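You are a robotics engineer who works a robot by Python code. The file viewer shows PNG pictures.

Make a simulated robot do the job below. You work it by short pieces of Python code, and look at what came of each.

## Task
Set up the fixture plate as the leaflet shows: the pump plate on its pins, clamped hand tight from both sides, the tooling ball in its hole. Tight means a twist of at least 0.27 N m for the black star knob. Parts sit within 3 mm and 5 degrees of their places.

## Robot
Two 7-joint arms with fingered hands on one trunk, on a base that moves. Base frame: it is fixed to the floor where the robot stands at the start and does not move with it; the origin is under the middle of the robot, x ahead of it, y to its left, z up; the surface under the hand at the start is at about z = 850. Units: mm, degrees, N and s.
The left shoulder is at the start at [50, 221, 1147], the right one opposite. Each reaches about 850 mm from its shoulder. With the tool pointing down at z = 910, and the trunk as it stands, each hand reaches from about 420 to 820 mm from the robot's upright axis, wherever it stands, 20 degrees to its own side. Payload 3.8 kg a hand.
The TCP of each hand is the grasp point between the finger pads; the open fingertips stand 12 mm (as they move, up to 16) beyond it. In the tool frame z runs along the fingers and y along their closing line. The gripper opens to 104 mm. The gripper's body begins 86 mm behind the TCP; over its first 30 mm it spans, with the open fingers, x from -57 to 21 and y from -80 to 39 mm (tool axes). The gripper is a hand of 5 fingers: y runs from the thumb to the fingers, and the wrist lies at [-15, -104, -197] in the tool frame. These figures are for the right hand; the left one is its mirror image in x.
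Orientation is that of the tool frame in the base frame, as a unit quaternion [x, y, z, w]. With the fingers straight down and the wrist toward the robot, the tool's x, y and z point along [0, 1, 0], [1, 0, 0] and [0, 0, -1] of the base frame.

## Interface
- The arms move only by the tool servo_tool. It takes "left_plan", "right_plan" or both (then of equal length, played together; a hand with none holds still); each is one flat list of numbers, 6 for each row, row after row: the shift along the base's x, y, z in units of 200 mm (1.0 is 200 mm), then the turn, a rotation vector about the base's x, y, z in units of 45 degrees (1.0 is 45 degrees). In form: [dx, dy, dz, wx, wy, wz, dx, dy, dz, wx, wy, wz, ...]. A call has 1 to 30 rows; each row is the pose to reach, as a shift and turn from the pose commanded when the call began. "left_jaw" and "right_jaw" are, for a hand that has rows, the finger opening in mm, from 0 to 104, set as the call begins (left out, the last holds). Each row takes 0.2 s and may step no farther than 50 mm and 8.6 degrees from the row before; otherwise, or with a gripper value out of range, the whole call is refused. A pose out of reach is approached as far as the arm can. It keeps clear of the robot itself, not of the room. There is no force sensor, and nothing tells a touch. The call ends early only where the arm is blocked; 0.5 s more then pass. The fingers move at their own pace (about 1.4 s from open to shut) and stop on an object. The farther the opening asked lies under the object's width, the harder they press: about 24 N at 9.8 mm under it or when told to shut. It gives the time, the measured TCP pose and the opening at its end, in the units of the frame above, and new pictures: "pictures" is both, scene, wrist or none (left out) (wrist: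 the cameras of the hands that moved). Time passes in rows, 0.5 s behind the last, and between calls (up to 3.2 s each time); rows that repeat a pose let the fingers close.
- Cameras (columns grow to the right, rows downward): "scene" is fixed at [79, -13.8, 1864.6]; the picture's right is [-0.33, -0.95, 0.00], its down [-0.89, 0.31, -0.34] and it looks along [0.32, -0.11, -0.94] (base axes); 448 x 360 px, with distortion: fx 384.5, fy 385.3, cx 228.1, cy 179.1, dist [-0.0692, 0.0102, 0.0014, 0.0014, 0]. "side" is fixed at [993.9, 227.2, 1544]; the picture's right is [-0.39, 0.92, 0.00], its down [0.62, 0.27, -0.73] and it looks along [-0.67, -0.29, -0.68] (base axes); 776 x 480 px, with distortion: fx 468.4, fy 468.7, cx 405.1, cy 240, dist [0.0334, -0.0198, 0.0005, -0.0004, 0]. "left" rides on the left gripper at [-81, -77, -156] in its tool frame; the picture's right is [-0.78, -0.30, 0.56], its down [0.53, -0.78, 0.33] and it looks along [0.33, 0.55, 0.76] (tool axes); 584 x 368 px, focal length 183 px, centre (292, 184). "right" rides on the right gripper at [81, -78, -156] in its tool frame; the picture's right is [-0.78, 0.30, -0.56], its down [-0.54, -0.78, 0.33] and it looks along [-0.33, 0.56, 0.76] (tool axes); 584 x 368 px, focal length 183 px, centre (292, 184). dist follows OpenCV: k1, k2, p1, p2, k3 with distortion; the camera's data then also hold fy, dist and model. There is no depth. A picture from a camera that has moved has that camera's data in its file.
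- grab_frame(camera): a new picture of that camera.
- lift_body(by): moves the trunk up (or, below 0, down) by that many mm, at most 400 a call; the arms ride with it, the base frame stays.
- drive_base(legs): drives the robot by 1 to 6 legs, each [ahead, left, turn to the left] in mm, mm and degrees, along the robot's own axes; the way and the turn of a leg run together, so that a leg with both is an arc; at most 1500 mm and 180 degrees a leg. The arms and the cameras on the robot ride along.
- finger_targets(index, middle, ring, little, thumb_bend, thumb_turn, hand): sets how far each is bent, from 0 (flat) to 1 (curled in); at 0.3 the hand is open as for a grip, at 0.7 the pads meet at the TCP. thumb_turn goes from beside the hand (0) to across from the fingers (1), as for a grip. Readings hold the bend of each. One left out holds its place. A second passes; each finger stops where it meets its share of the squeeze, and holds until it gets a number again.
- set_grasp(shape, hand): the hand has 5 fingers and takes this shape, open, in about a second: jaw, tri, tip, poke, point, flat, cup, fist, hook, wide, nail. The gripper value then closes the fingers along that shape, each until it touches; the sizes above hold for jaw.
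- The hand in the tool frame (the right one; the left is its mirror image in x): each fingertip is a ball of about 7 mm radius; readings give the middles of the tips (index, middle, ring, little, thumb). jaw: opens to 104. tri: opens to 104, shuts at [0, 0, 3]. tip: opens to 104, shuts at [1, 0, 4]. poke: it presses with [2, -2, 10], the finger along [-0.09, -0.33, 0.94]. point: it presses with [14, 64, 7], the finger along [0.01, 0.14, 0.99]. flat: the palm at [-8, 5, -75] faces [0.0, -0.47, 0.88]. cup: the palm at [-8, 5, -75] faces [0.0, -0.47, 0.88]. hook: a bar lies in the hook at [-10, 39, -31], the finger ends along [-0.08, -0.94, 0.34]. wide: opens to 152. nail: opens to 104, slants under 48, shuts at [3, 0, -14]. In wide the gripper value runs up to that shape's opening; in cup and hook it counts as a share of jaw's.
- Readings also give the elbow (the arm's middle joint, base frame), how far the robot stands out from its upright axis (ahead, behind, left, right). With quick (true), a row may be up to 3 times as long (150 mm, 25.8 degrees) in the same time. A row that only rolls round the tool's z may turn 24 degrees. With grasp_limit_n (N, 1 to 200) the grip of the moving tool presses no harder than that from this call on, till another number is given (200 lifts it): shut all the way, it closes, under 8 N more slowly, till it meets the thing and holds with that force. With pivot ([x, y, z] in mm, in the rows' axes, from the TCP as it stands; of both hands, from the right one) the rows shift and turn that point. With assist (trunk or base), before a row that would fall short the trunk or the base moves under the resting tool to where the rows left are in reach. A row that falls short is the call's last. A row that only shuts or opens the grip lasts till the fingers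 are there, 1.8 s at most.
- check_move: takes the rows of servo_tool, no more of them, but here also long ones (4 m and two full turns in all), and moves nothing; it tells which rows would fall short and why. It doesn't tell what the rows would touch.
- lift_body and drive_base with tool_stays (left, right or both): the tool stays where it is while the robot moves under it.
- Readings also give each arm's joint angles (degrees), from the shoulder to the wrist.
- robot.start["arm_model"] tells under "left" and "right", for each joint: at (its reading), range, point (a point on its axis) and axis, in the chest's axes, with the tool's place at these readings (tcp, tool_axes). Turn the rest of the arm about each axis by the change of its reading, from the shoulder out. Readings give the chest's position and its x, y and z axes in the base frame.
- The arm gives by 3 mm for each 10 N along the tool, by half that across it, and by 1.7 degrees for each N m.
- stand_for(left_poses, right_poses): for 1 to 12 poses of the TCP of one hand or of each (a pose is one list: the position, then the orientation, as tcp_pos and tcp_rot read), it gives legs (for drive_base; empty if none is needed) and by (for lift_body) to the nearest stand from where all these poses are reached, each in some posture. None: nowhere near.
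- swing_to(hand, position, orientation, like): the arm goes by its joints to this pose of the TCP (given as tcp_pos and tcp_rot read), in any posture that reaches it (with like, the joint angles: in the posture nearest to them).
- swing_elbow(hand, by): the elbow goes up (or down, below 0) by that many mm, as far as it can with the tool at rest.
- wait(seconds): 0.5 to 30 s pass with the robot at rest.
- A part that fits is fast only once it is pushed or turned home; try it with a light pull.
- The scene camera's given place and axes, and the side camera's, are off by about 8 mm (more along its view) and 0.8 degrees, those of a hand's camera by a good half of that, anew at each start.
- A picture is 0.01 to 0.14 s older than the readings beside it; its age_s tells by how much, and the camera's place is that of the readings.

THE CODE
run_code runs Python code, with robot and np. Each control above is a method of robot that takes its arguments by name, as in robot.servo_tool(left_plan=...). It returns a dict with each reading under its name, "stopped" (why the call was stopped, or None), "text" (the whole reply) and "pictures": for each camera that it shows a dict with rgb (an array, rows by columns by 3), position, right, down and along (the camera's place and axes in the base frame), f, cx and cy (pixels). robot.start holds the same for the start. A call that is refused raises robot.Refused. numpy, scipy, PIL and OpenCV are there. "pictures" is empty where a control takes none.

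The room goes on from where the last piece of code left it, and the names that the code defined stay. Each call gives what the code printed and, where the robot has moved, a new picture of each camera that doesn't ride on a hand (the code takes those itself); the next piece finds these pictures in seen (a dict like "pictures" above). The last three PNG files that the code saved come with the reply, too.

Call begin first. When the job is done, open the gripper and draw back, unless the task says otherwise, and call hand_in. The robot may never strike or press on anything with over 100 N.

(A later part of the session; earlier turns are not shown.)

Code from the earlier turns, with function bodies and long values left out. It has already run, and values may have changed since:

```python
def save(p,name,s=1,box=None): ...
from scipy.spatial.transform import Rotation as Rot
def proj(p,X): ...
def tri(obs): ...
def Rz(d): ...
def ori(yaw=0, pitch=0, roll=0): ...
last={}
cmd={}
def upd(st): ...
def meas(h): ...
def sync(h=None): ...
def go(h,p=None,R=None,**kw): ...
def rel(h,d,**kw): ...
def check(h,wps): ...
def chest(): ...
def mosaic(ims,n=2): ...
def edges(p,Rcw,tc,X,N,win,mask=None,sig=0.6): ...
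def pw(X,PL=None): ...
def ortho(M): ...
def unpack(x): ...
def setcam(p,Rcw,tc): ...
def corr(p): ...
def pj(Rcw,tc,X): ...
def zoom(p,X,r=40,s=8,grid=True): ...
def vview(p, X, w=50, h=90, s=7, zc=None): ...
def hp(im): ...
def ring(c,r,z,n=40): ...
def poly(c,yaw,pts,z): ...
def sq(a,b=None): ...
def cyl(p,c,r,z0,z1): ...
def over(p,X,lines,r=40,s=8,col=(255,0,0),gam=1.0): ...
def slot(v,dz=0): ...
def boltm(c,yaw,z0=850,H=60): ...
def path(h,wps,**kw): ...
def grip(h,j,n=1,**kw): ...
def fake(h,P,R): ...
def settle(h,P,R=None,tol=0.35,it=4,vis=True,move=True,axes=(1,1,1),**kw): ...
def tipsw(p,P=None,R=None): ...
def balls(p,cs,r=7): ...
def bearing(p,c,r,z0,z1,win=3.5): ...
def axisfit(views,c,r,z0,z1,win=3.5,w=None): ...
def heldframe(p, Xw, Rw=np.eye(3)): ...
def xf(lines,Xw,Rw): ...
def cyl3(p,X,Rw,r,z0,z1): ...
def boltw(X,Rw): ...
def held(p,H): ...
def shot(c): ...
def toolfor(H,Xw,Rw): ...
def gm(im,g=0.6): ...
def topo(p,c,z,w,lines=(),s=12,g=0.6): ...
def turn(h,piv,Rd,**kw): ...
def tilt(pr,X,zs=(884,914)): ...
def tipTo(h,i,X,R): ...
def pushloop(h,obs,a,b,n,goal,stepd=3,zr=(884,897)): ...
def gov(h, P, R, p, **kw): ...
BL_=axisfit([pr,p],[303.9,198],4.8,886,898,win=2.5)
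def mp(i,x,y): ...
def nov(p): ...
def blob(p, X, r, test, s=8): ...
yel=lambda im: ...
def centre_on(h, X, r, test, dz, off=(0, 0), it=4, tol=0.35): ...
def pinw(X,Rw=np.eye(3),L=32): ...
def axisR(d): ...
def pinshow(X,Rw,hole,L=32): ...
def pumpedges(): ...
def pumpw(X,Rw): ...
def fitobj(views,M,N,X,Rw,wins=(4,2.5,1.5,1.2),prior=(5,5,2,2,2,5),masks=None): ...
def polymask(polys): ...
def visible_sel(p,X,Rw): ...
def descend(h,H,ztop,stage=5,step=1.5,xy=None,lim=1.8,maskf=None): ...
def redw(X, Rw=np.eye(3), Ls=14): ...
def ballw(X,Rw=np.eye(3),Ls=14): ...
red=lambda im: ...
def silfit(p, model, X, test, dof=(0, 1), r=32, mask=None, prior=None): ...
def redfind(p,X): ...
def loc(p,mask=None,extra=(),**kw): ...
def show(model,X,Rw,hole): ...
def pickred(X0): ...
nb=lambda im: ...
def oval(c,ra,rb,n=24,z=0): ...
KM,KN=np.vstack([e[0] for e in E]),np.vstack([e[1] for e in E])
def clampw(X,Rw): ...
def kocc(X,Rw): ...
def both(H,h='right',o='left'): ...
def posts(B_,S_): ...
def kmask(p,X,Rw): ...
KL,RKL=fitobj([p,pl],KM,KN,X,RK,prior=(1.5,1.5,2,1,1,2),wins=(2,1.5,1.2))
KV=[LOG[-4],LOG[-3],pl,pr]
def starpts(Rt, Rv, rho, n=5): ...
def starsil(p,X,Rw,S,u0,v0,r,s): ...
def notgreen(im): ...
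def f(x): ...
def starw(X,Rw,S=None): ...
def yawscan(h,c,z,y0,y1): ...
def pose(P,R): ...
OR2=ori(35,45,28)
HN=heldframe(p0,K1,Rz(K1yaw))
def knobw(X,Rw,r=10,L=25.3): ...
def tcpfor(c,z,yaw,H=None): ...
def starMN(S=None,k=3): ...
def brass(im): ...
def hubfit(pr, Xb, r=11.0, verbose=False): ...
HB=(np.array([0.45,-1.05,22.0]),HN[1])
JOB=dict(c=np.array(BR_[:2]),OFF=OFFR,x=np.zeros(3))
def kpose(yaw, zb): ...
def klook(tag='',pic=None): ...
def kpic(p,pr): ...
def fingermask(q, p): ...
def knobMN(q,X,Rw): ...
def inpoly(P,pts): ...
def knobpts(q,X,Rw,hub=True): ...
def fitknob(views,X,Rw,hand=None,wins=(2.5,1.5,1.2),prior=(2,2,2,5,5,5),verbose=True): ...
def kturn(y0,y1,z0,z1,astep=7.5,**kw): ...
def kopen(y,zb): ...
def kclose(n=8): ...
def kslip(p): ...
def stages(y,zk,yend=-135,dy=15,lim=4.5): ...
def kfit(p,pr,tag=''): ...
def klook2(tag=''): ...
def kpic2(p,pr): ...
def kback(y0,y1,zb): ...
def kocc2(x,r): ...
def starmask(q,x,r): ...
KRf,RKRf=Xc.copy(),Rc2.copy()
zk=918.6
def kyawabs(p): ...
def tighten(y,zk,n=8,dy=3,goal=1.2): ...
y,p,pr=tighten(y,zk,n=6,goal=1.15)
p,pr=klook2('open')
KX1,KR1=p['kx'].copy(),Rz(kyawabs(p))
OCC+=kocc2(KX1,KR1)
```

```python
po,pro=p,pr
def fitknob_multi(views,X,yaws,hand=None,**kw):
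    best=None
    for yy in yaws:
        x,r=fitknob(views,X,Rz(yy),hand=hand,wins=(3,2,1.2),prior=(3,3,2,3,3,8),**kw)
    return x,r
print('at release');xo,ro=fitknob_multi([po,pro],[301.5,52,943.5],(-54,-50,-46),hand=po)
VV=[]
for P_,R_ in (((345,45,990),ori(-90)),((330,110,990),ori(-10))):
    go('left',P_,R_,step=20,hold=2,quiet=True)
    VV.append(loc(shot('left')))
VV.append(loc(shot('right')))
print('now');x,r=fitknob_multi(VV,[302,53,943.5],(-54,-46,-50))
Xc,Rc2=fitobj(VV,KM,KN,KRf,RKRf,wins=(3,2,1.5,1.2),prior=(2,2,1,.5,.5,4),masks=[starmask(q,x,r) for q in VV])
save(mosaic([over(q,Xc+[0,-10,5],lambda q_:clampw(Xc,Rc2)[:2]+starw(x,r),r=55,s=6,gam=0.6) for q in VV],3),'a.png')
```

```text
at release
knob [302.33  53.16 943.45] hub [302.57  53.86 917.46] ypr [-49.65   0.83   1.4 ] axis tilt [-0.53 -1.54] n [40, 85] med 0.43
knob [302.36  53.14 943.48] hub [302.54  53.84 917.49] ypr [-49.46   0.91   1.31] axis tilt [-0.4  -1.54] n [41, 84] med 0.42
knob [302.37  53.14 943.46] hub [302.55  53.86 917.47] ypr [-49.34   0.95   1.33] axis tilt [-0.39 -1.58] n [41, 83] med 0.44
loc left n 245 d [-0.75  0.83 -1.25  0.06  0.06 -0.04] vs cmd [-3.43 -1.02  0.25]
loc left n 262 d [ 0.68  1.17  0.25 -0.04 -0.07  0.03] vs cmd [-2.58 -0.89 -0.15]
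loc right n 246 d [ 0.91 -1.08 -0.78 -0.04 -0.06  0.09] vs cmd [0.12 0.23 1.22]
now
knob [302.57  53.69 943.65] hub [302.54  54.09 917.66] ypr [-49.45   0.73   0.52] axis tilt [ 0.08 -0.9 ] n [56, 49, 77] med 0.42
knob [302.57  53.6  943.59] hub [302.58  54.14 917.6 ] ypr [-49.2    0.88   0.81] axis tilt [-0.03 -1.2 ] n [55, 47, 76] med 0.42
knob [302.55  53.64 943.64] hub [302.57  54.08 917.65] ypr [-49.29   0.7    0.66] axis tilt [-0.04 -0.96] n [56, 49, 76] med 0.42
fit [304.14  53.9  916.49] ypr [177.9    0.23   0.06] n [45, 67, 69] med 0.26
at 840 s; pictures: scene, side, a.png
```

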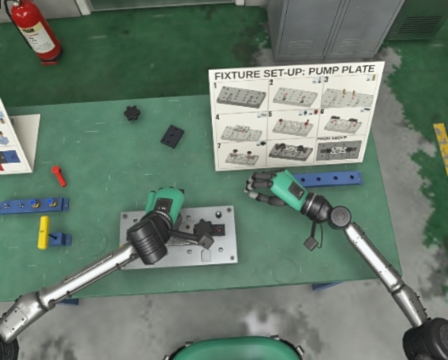

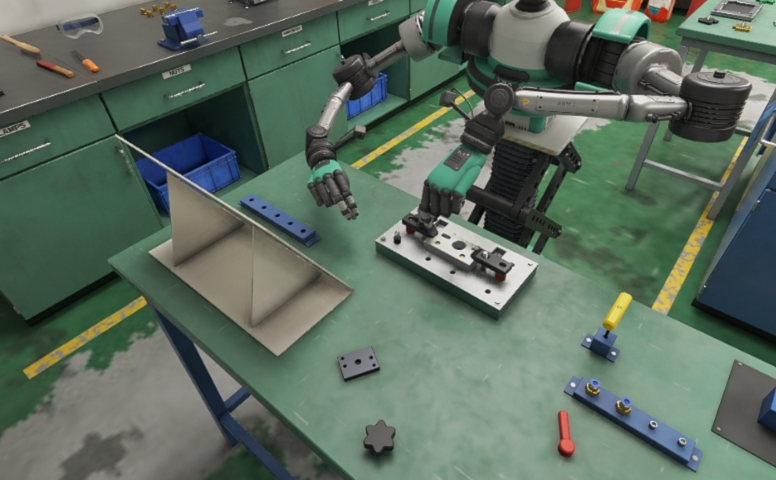

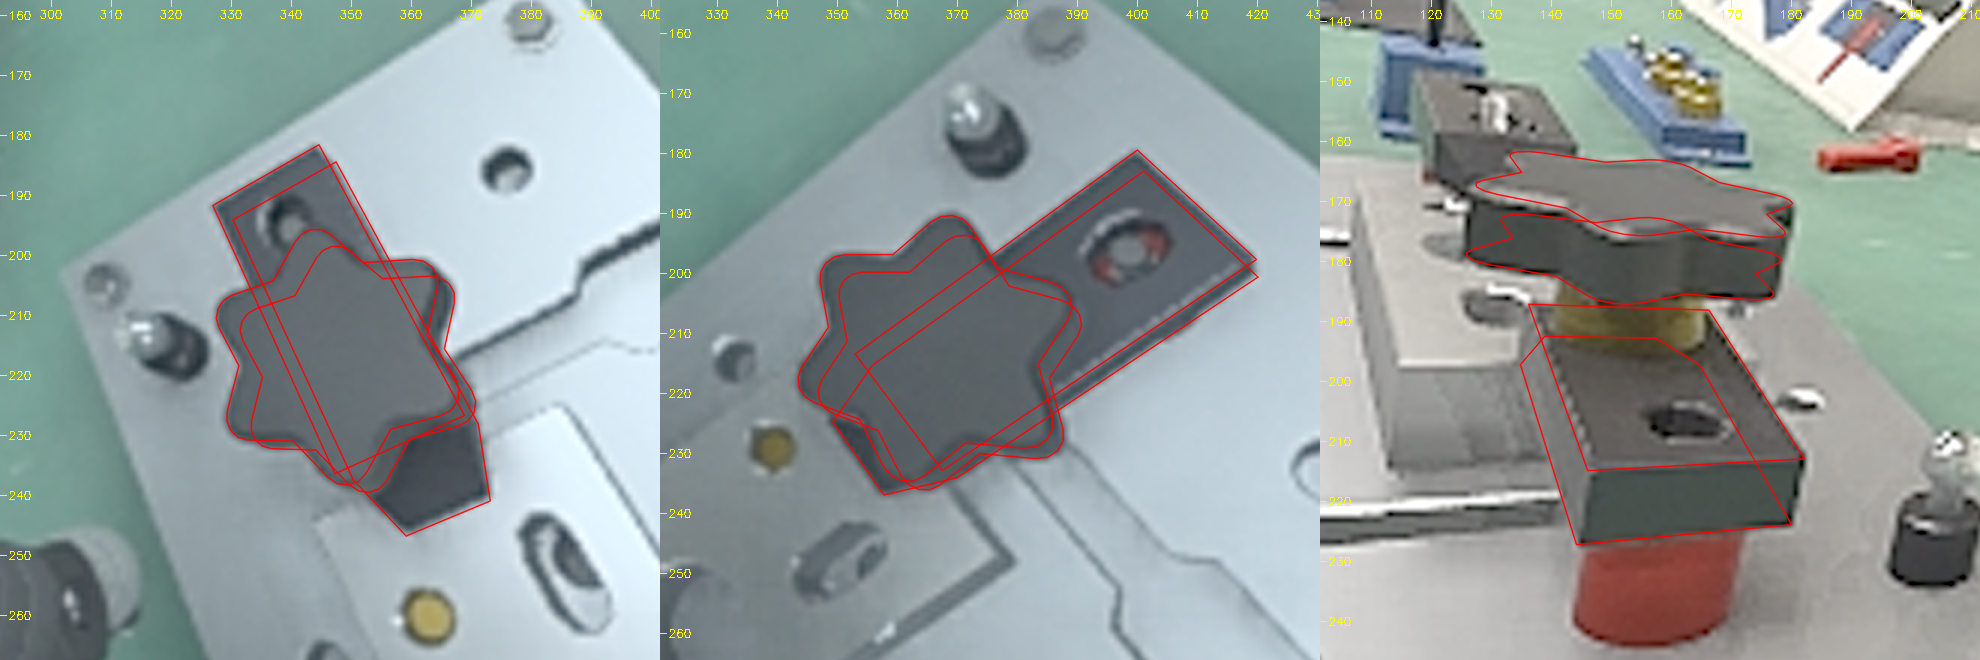

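```python
KX1,KR1=x.copy(),Rz(-49.3);KRf,RKRf=Xc.copy(),Rc2.copy()
wr=[((350,-110,985),OR2),((260,-150,1000),ori(25,38,22))]
wl=[((330,200,1010),ori(-5)),((330,255,1010),ori(0))]
print(check('right',wr).split('\n')[0][:300]);print(check('left',wl).split('\n')[0][:300])
path('right',wr,step=25);path('left',wl,step=30)
st=upd(robot.swing_elbow(hand='left',by=-120));print(last['left_joint angles'],last['left_elbow'],last['right_elbow'],last['stands out'])
p=loc(shot('left'));save(p,'a.png',2)
print(tri([(KV[1],299,84),(KV[4],259.5,114),(KV[2],259.5,116)]))
for a in (520,540,560): print(a,check('left',[((a,255,1000),ori(0)),((a,255,870),ori(0))]).split('\n')[0][:160])
```

```text
every row is in reach
every row is in reach
right t=843 pos [ 260.16 -149.3   999.4 ] err [ 0.16  0.7  -0.6 ] rot err [0.24 0.17 0.27] open 9.6 q [-0.1, 55.0, 4.5, 132.7, 77.5, -32.7, 1.2]
left t=845 pos [ 328.24  254.06 1010.6 ] err [-1.76 -0.94  0.6 ] rot err [ 0.09 -0.07 -0.03] open 58.7 q [111.2, 68.5, -95.2, 113.8, 70.1, -69.1, 49.4]
[61.3, 57.5, -36.4, 113.8, 55.0, -88.6, 39.1] [113.6, 443.0, 1067.4] [-271.9, -403.2, 977.3] [591.0, 357.0, 538.0, 540.0]
loc left n 308 d [-0.7  -0.83 -0.54 -0.06  0.1   0.02] vs cmd [-2.41 -1.55  0.16]
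(array([678.16, 254.19, 870.38]), [1.0, 0.8, 1.5])
520 every row is in reach
540 every row is in reach
560 every row is in reach
at 847 s; pictures: scene, side, a.png
```

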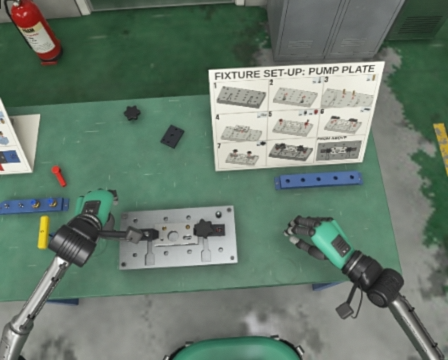

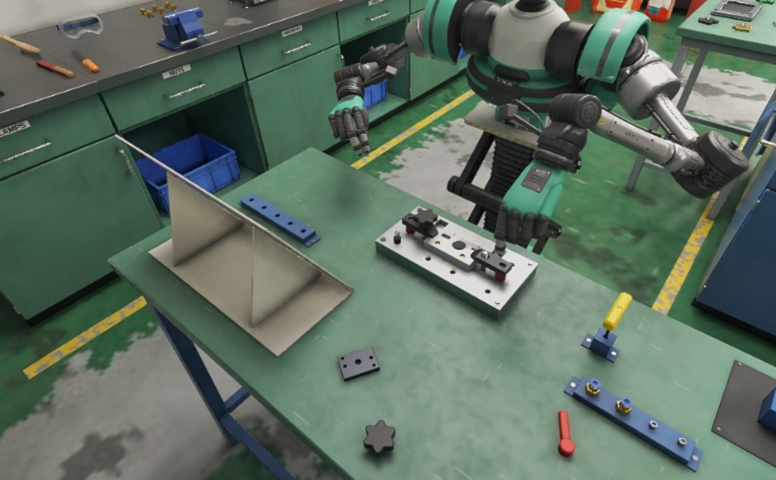

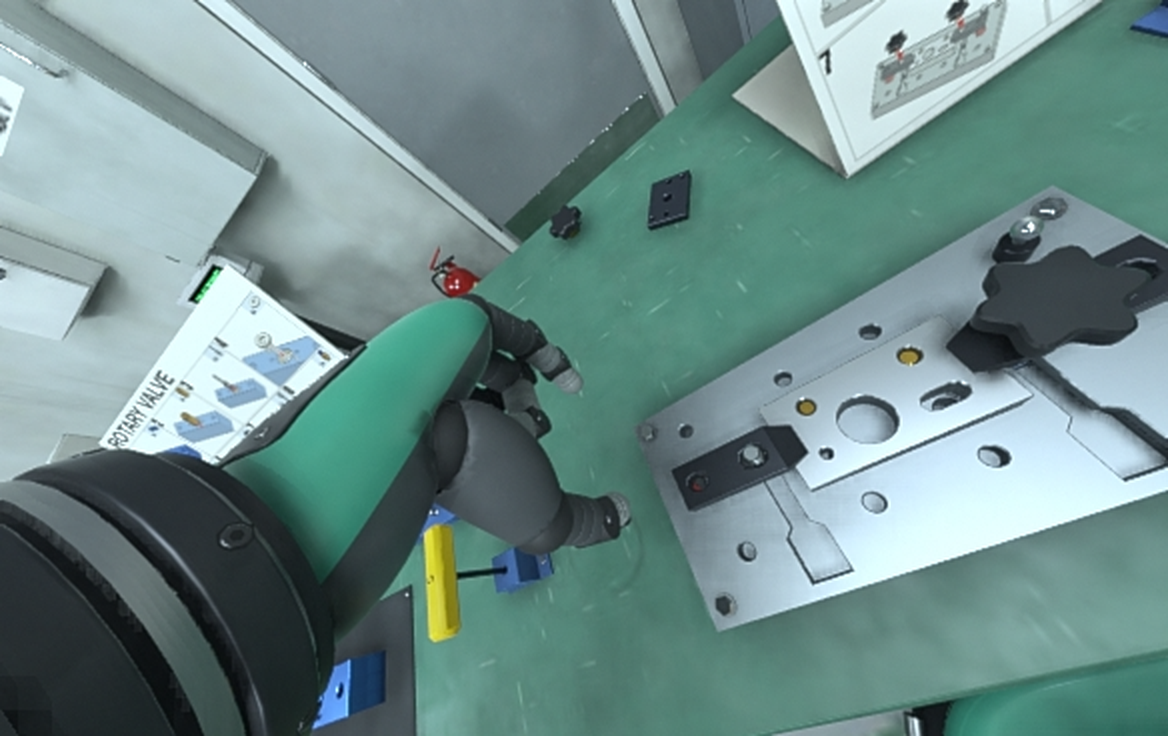

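```python
st=upd(robot.drive_base(legs=[[165,0,0]]));print(st['stopped'],last['robot x, y, heading'] if 'robot x, y, heading' in last else '');sync()
print(meas('left')[0],meas('right')[0])
w=[((600,255,990),ori(0)),((675,255,950),ori(0))]
print(check('left',w+[((680,255,872),ori(0))]).split('\n')[0][:300])
for yy in (-35,35): print(check('left',w+[((680,255,950),ori(yy)),((680,255,872),ori(yy))]).split('\n')[0][:300])
p=shot('left');nov(p);pr=shot('right');loc(pr);save(mosaic([p,pr],1),'a.png',1.6)
```

```text
None [-39.7, 9.9, -15.5]
[ 494.87  254.92 1009.  ] [ 429.32 -146.7   998.9 ]
every row is in reach
every row is in reach
every row is in reach
loc right n 150 d [-0.2  -0.69 -0.38  0.03 -0.01  0.  ] vs cmd [-0.2  -0.69 -0.38]
at 849 s; pictures: scene, side, a.png
```

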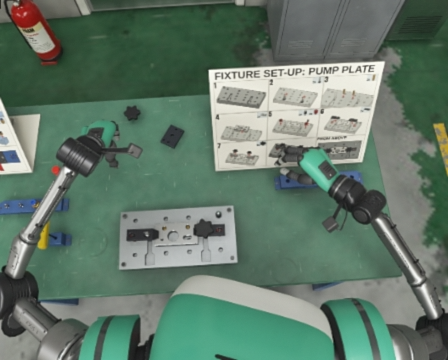

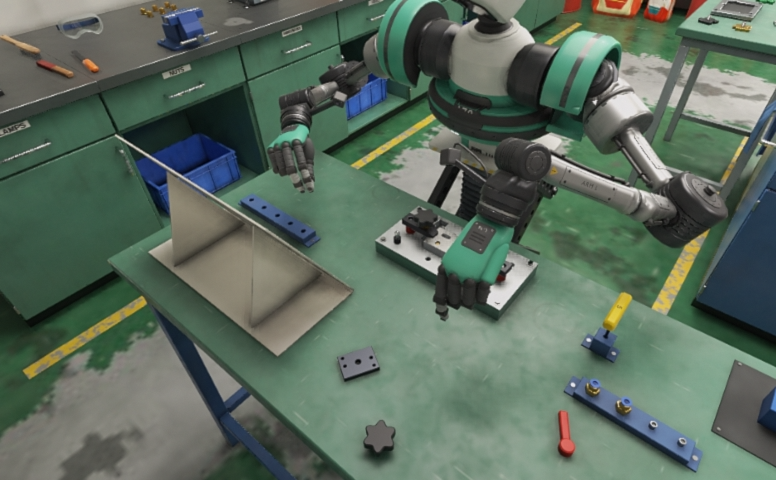

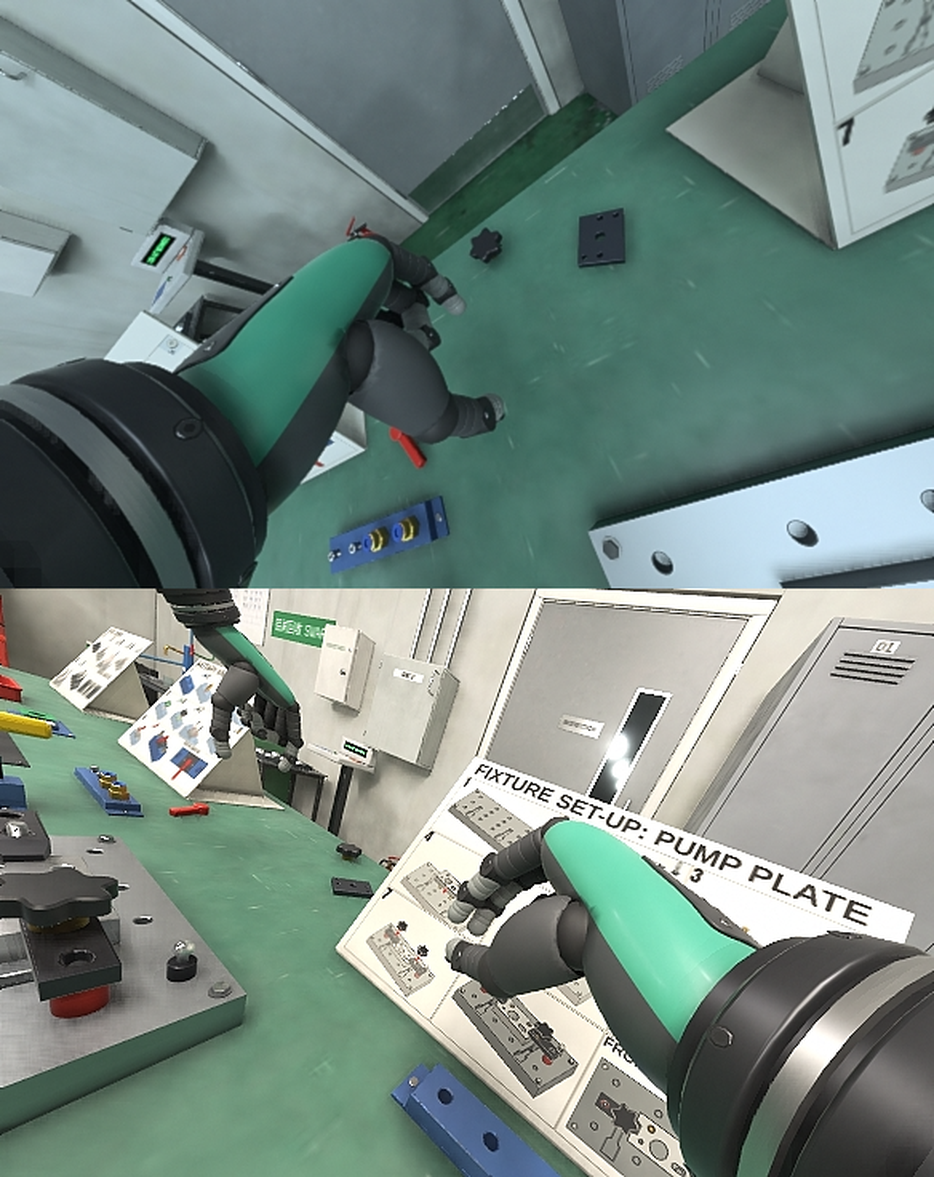

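```python
V2=[]
for P_ in ((630,290,960),(676,254,915)):
    go('left',P_,ori(0),step=25,hold=2)
    V2.append(nov(shot('left')))
p=V2[-1]
K2=np.array([678.,254,876.5])
print([proj(q,K2) for q in V2])
save(mosaic([topo(q,K2,K2[2],80,[ring(K2,24,0)],s=8,g=0.5) for q in V2]),'a.png');save(p,'b.png',2)
```

```text
left t=852 pos [630.99 292.46 960.9 ] err [0.99 2.46 0.9 ] rot err [0.07 0.09 0.23] open 58.7 q [70.0, 40.2, -42.3, 75.7, 47.8, -75.6, 20.3]
left t=853 pos [676.13 255.06 916.1 ] err [0.13 1.06 1.1 ] rot err [0.07 0.09 0.13] open 58.7 q [72.9, 28.9, -45.7, 59.7, 43.1, -68.2, 18.5]
[array([[336.71, 186.9 ]]), array([[311.91, 221.63]])]
at 853 s; pictures: scene, side, a.png, b.png
```

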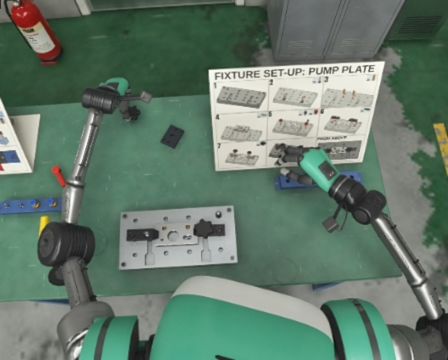

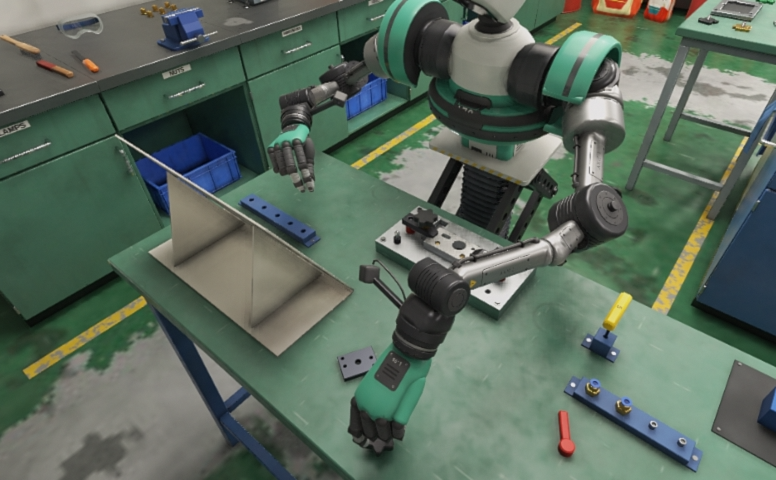

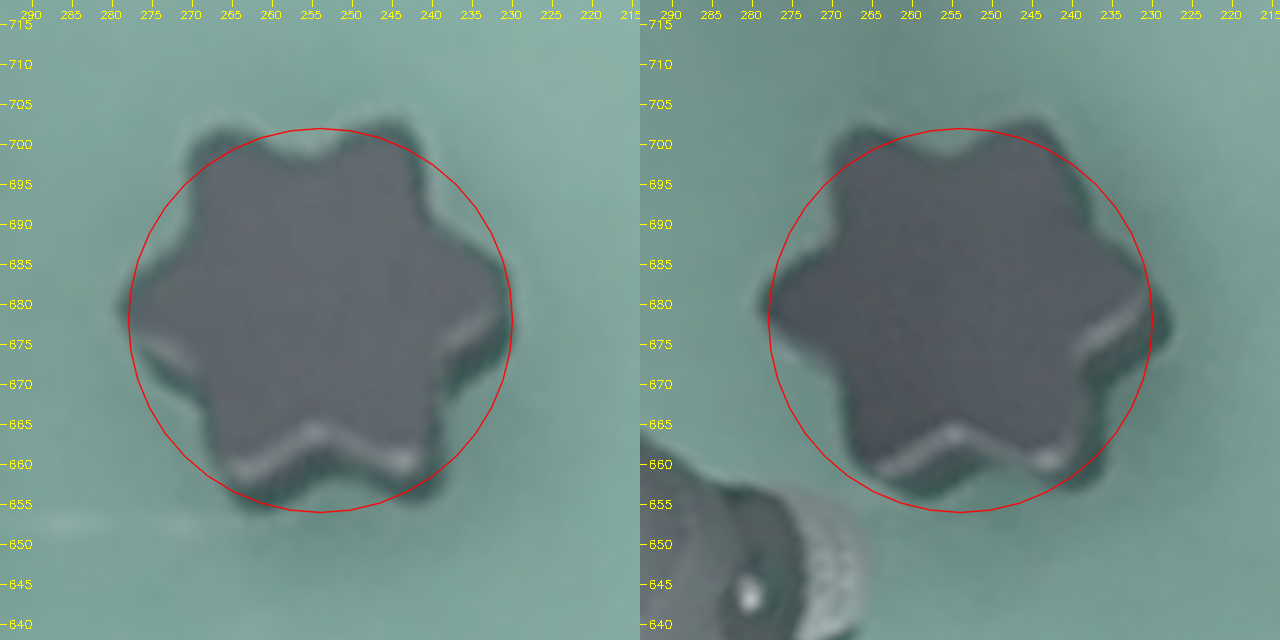

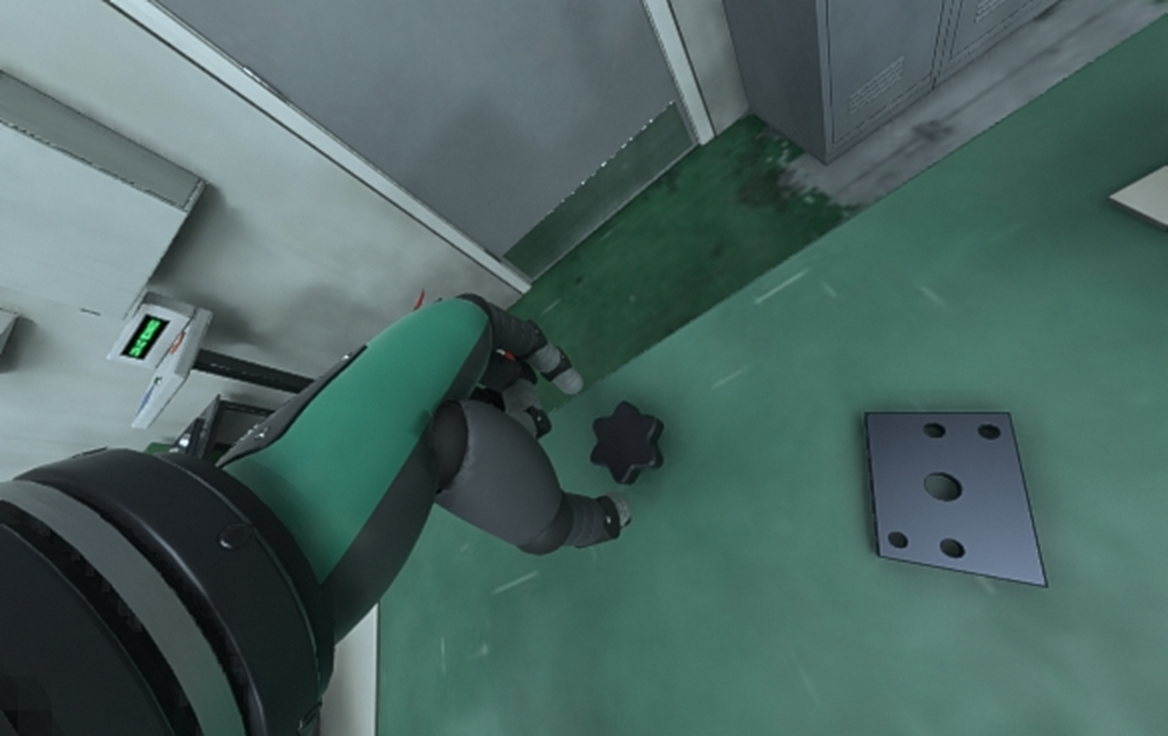

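```python
KLEN=27.0
K2,R2k=fitknob(V2,[681,255,876.5],Rz(92),wins=(2.5,1.5,1.2),prior=(3,3,0.5,.3,.3,8))
y2=Rot.from_matrix(R2k).as_euler('ZYX',degrees=True)[0]-90;print(y2)
RG=ori(y2)
e=meas('left')[0]-cmd['left'][0]
go('left',np.array([K2[0]+0.8,K2[1],886])-e,RG,step=8,hold=2)
p=nov(shot('left'));x,r=fitknob([p],K2,R2k,prior=(3,3,0.3,.3,.3,8),hand=p)
d=x-p['P'];print('knob from TCP',d)
rel('left',[d[0]+0.8,d[1],873.2-p['P'][2]],step=3,hold=2)
p=nov(shot('left'));x,r=fitknob([p],x,r,prior=(3,3,0.3,.3,.3,8),hand=p);print(heldframe(p,x,r)[0])
save(over(p,x,starw(x,r)+balls(p,tipsw(p)[[0,4]]),r=60,s=7,gam=0.6),'a.png')
```

```text
knob [680.96 254.89 876.62] hub [680.96 254.9  849.62] ypr [93.57 -0.01 -0.  ] axis tilt [-0.   -0.01] n [59, 24] med 0.24
3.567936449465151
left t=854 pos [681.23 254.61 884.6 ] err [-0.4   0.78 -0.3 ] rot err [-0.03  0.16  0.16] open 58.7 q [71.3, 26.9, -46.5, 56.3, 39.8, -65.2, 22.2]
knob [680.37 253.96 876.6 ] hub [680.37 253.96 849.6 ] ypr [93.2  -0.01  0.01] axis tilt [ 0.01 -0.01] n [48] med 0.26
knob from TCP [-0.86 -0.66 -8.  ]
left t=855 pos [682.35 253.57 874.5 ] err [0.78 0.4  1.  ] rot err [-0.03  0.16  0.08] open 58.7 q [70.5, 26.5, -46.6, 55.4, 39.4, -63.8, 22.1]
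knob [681.69 254.1  876.61] hub [681.68 254.1  849.61] ypr [93.43 -0.01  0.  ] axis tilt [ 0.   -0.01] n [42] med 0.27
[ 0.56 -0.64 -2.1 ]
at 855 s; pictures: scene, side, a.png
```

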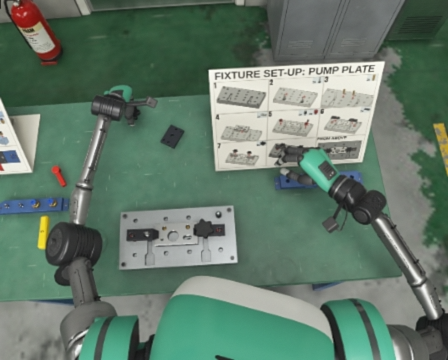

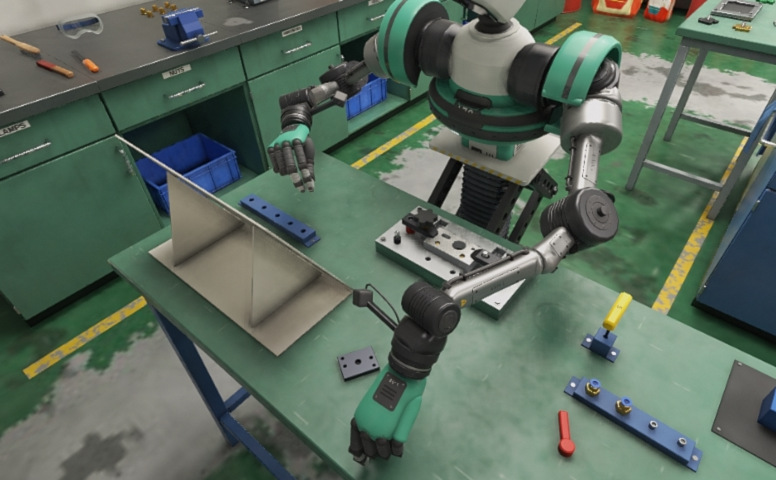

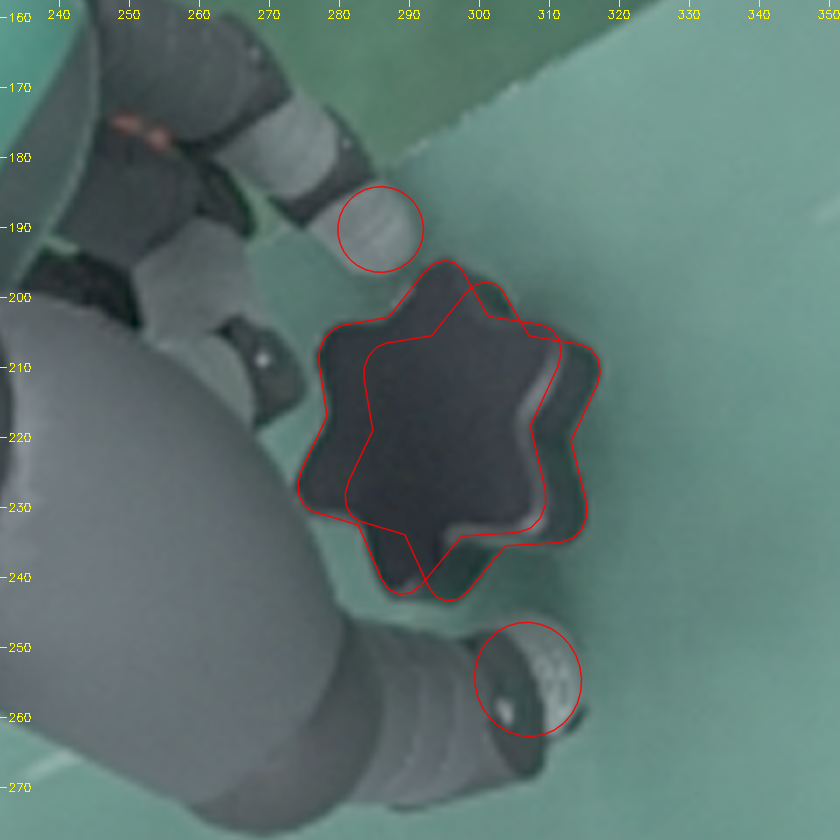

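```python
rel('left',[0,0,-0.7],hold=1,quiet=True)
grip('left',44,2,grasp_limit_n=10);grip('left',0,6,grasp_limit_n=10)
rel('left',[0,0,12],step=3,quiet=True);rel('left',[0,0,28],step=8,hold=1)
p=nov(shot('left'));x,r=fitknob([p],*held(p,HN),prior=(2,2,1,1,1,5),hand=p);print(heldframe(p,x,r)[0],p['tips'][[0,4]])
save(over(p,x,starw(x,r),r=60,s=7,gam=0.6),'a.png')
```

```text
left jaw 44 open 43.4 tips [[-0.1, 29.2, 4.2], [8.6, -4.0, -46.2], [25.0, -6.6, -54.7], [36.1, -8.6, -62.0], [0.5, -29.8, 3.9]] [0.53, 0.93, 0.95, 0.96, 0.53, 1.0]
left jaw 0 open 32.0 tips [[0.3, 21.7, 4.2], [7.5, -4.0, -57.8], [25.5, -6.2, -64.8], [36.5, -6.0, -70.1], [0.2, -25.0, 2.5]] [0.58, 1.0, 1.0, 1.0, 0.57, 1.0]
left t=862 pos [681.1  253.23 913.8 ] err [-0.47  0.05  1.  ] rot err [-0.03  0.16  0.16] open 32.0 q [74.3, 27.9, -47.7, 57.8, 41.7, -68.1, 22.7]
knob [680.43 253.63 916.9 ] hub [680.44 253.65 889.9 ] ypr [93.9  -0.06 -0.03] axis tilt [-0.03 -0.06] n [38] med 0.26
[ 0.44 -0.65 -3.1 ] [[  0.3  21.7   4.2]
 [  0.2 -25.    2.5]]
at 862 s; pictures: scene, side, a.png
```

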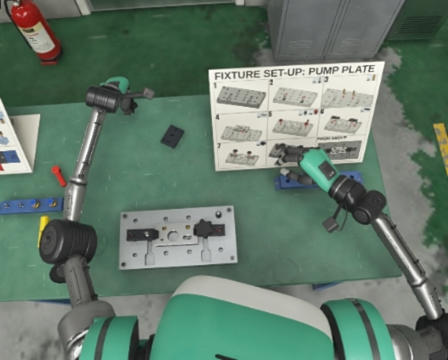

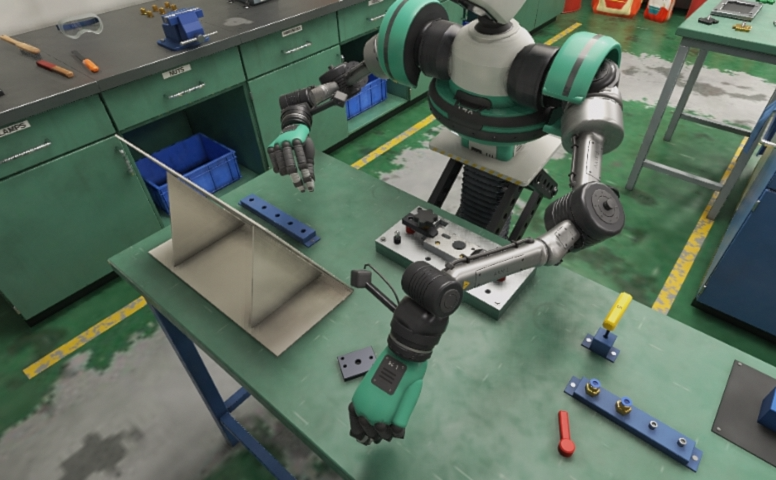

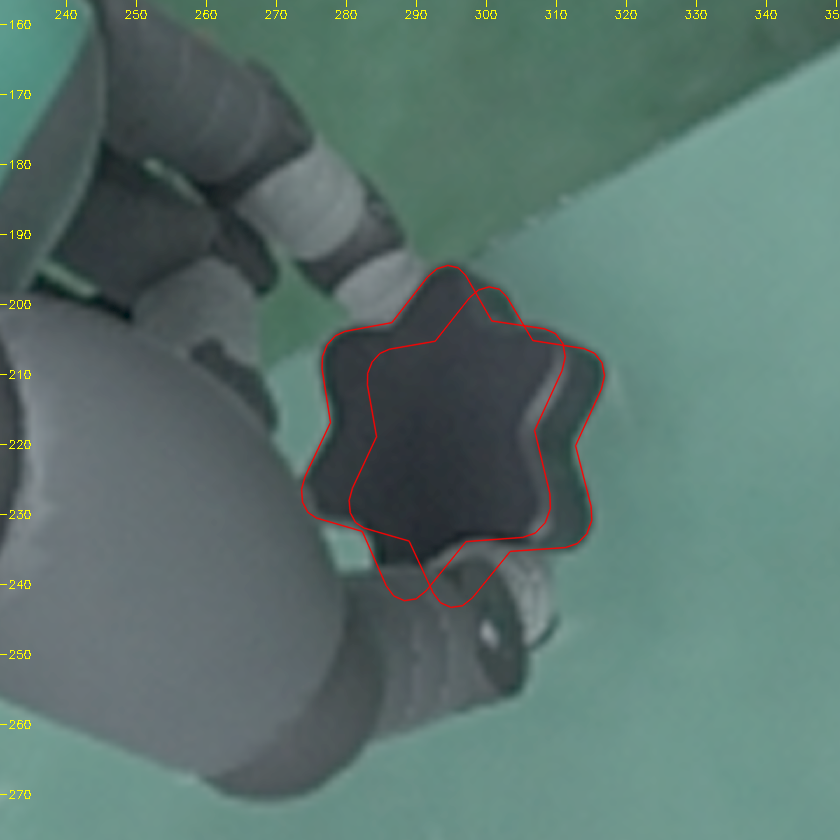

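```python
path('left',[((670,254,985),None),((525,240,1005),ori(0))],step=25)
st=upd(robot.drive_base(legs=[[-165,0,0]]));print(st['stopped'],last['robot x, y, heading']);sync()
print(meas('left')[0],meas('right')[0],last['left_fingertips'])
wr=[((350,-90,1000),OR2),((410,20,975),OR2),((412,50,965),OR2)]
print(check('right',wr).split('\n')[0][:300])
path('right',wr,step=20,astep=5,hold=1)
pr=loc(shot('right'));p=loc(shot('left'))
print(pr['position'])
save(pr,'a.png',2)
save(mosaic([over(q,[*BL_[:2],921],lambda q_:cyl(q_,np.array(BL_[:2]),5,916,926)+clampw(KL,RKL)[:1],r=30,s=12,gam=0.7) for q in (p,pr)]),'b.png')
```

```text
left t=864 pos [ 524.77  240.28 1003.7 ] err [-0.23  0.28 -1.3 ] rot err [ 0.04 -0.32  0.13] open 31.9 q [63.5, 50.5, -38.4, 107.3, 50.2, -88.8, 37.2]
None [-198.7, 56.2, -15.1]
[ 358.73  239.17 1005.6 ] [ 260.11 -147.24  999.4 ] [[0.3, 21.7, 4.2], [7.2, -2.9, -58.8], [24.4, -3.9, -66.5], [36.9, -5.0, -70.7], [0.2, -25.0, 2.5]]
every row is in reach
right t=869 pos [414.49  50.09 963.9 ] err [ 2.49  0.09 -1.1 ] rot err [-0.01 -0.   -0.06] open 9.6 q [43.8, 17.1, -31.5, 84.8, 85.6, -34.6, -30.7]
loc right n 170 d [-0.06  0.31  0.68  0.03  0.02  0.1 ] vs cmd [ 2.42  0.4  -0.42]
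loc left n 305 d [ 1.12 -0.79 -0.17 -0.05 -0.11  0.05] vs cmd [ 1.44  1.07 -1.97]
[ 272.2   -53.53 1030.78]
at 869 s; pictures: scene, side, a.png, b.png
```

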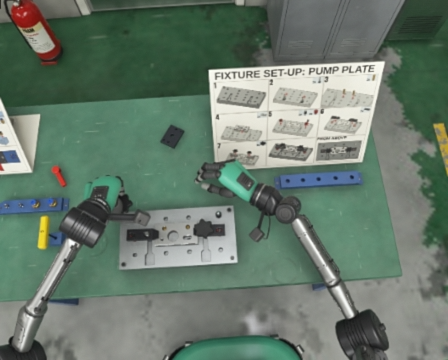

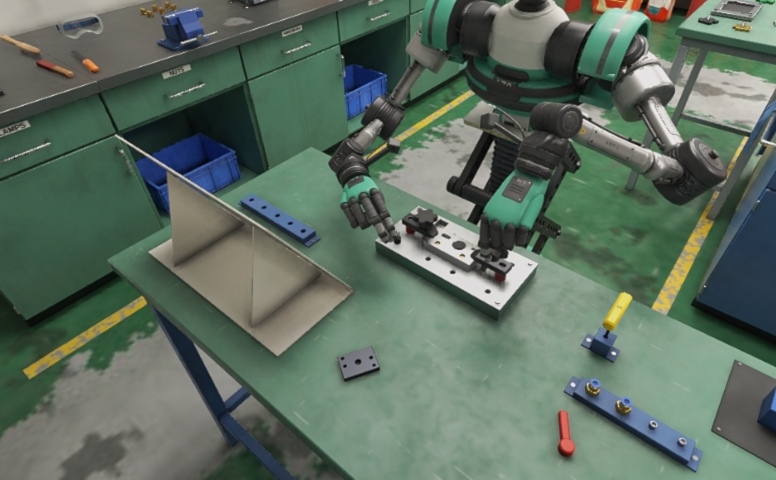

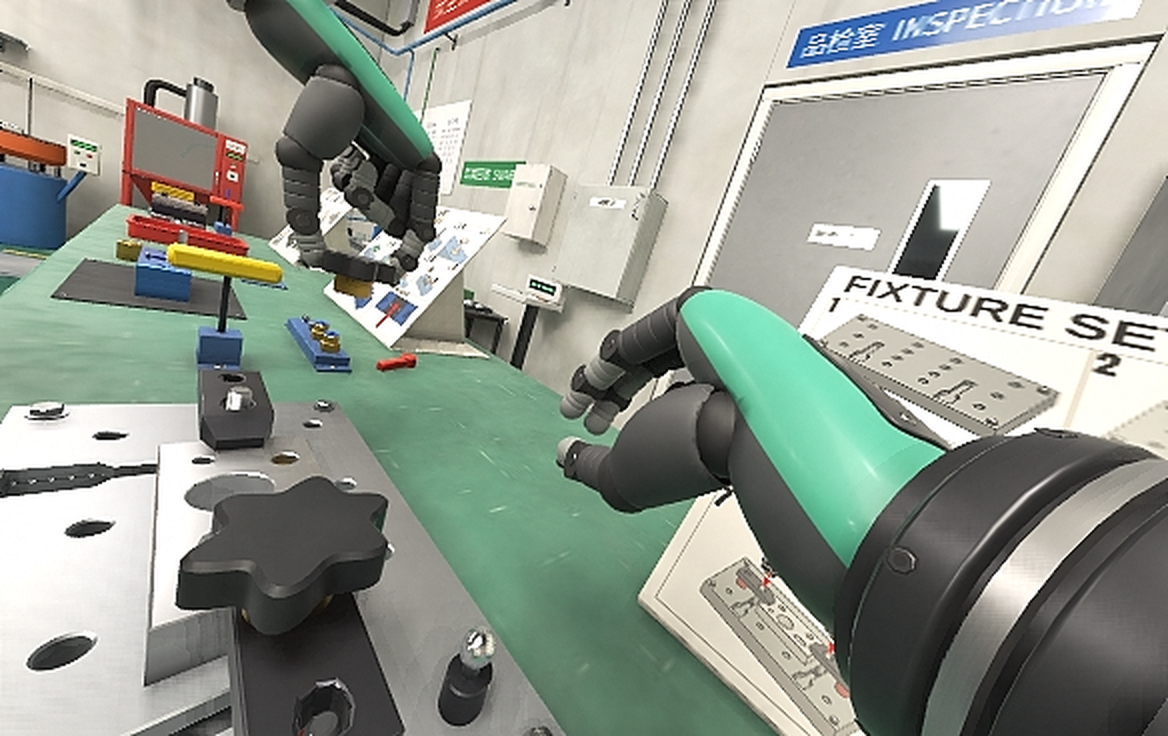

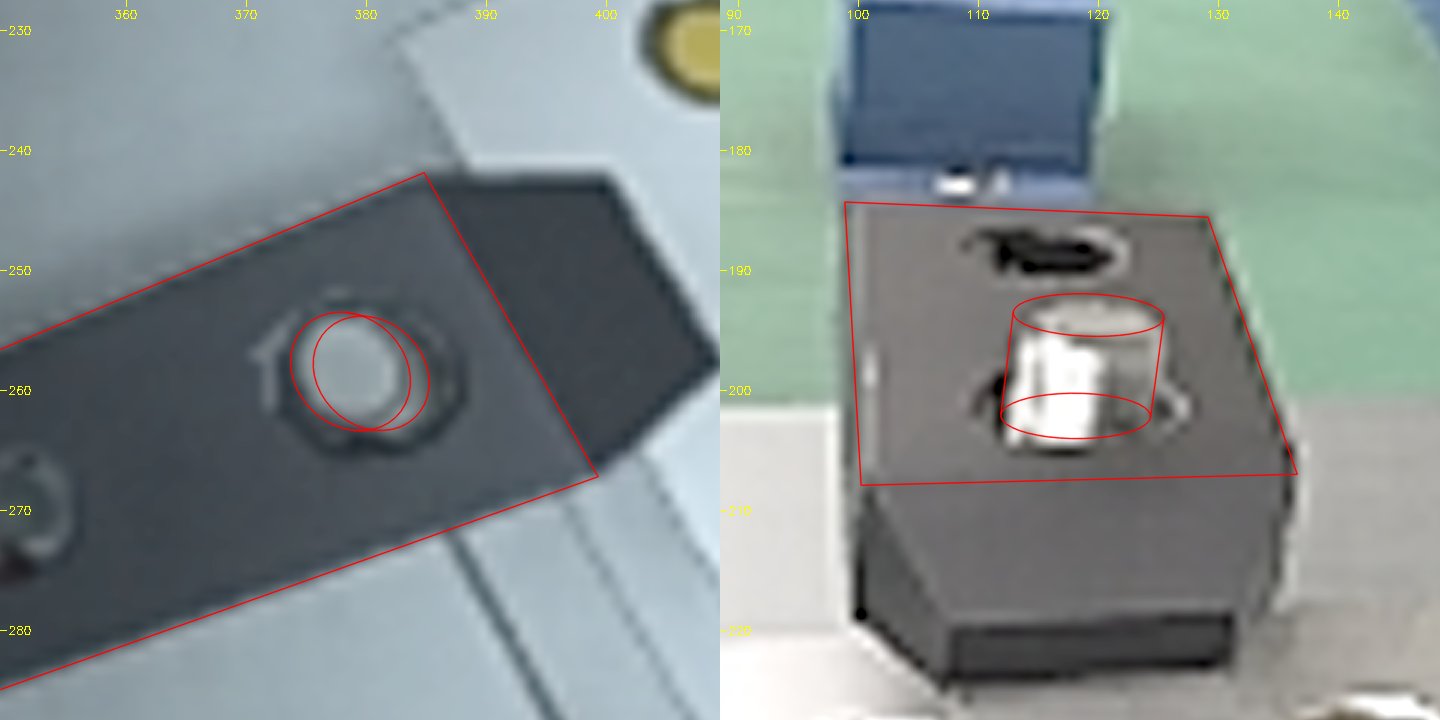

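```python
xk,rk=fitknob([p,pr],*held(p,HN),hand=p,prior=(2,2,2,2,2,5));print(heldframe(p,xk,rk)[0])
JOB.update(c=np.array([303.3,197.4]),x=np.zeros(3),OFF=np.tile([-1.,-1.,1.],(7,1)))
w=[kpose(0,975),kpose(50,960),kpose(50,936)]
print(check('left',w+[kpose(y,936) for y in np.arange(45,-136,-30)]).split('\n')[0][:300])
path('left',w[:2],step=20,quiet=True);go('left',*w[2],step=8,quiet=True)
DRY=[];offs=[];res=[]
for yaw in np.arange(45,-136,-30):
    go('left',*kpose(yaw,936),astep=7.5,hold=1,quiet=True)
    p=nov(shot('left'));X,Rw=held(p,HN);ex=[np.vstack(starw(X,Rw))];loc(p,extra=ex,verbose=False);pr=loc(shot('right'),extra=ex,verbose=False)
    Xb,_=held(p,HB);x,e,fv,m=hubfit(pr,Xb,10.5);res.append((p['Rv'].T@e,x[0]))
    DRY.append((yaw,p,pr));offs.append(p['cP']-p['Pv'])
    print(yaw,'vis-cmd',p['Pv']-p['cP'],'hub err',x,'rot',np.degrees(Rot.from_matrix(p['Rv']@p['cR'].T).as_rotvec()),last['left_joint angles'])
A=np.array([[*a[:2],1] for a,b in res]);sol=np.linalg.lstsq(A,np.array([b for a,b in res]),rcond=None)[0];print(sol,A@sol-[b for a,b in res])
save(mosaic([over(pr,held(p,HN)[0]-[0,0,16],lambda q:knobw(*held(p,HN),10.5,26)(q),r=34,s=7,gam=0.6) for y,p,pr in DRY],4),'a.png')
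```

```text
knob [ 360.14  240.53 1006.21] hub [360.21 240.16 979.22] ypr [90.62  0.79 -0.14] axis tilt [-0.15  0.79] n [39, 51] med 0.33
[ 0.3  -0.03 -2.59]
every row is in reach
45 vis-cmd [ 0.83  1.74 -1.82] hub err [ 0.89 -0.69] rot [ 0.02 -0.36 -0.06] [86.8, 47.8, -77.2, 114.4, 48.5, -107.7, 101.8]
15 vis-cmd [ 0.48  0.8  -1.7 ] hub err [ 0.25 -1.06] rot [0.11 0.24 0.06] [87.8, 58.8, -77.5, 120.9, 51.6, -86.6, 75.2]
-15 vis-cmd [-0.2   0.99 -1.44] hub err [ 0.08 -1.21] rot [-0.2  -0.15  0.05] [85.4, 66.7, -74.7, 119.7, 64.3, -66.2, 40.7]
-45 vis-cmd [-0.18  0.25 -0.67] hub err [-0.8  -1.65] rot [ 0.29 -0.   -0.16] [84.5, 67.1, -73.5, 110.7, 88.5, -58.7, -3.3]
-75 vis-cmd [-0.59  0.78 -1.82] hub err [-0.21 -1.06] rot [ 0.12  0.22 -0.04] [82.3, 60.3, -69.4, 97.1, 107.8, -70.1, -43.1]
-105 vis-cmd [-0.08  0.8  -2.02] hub err [-0.5  -0.73] rot [-0.09  0.06  0.06] [84.3, 50.1, -69.3, 82.1, 115.6, -88.5, -73.3]
-135 vis-cmd [-0.79  2.2  -2.36] hub err [-0.31 -0.78] rot [ 0.09 -0.16  0.05] [87.8, 39.3, -71.8, 69.2, 115.0, -106.9, -99.3]
[-0.83 -0.25  0.29] [-0.1   0.12 -0.15  0.38 -0.36  0.    0.11]
at 882 s; pictures: scene, side, a.png
```

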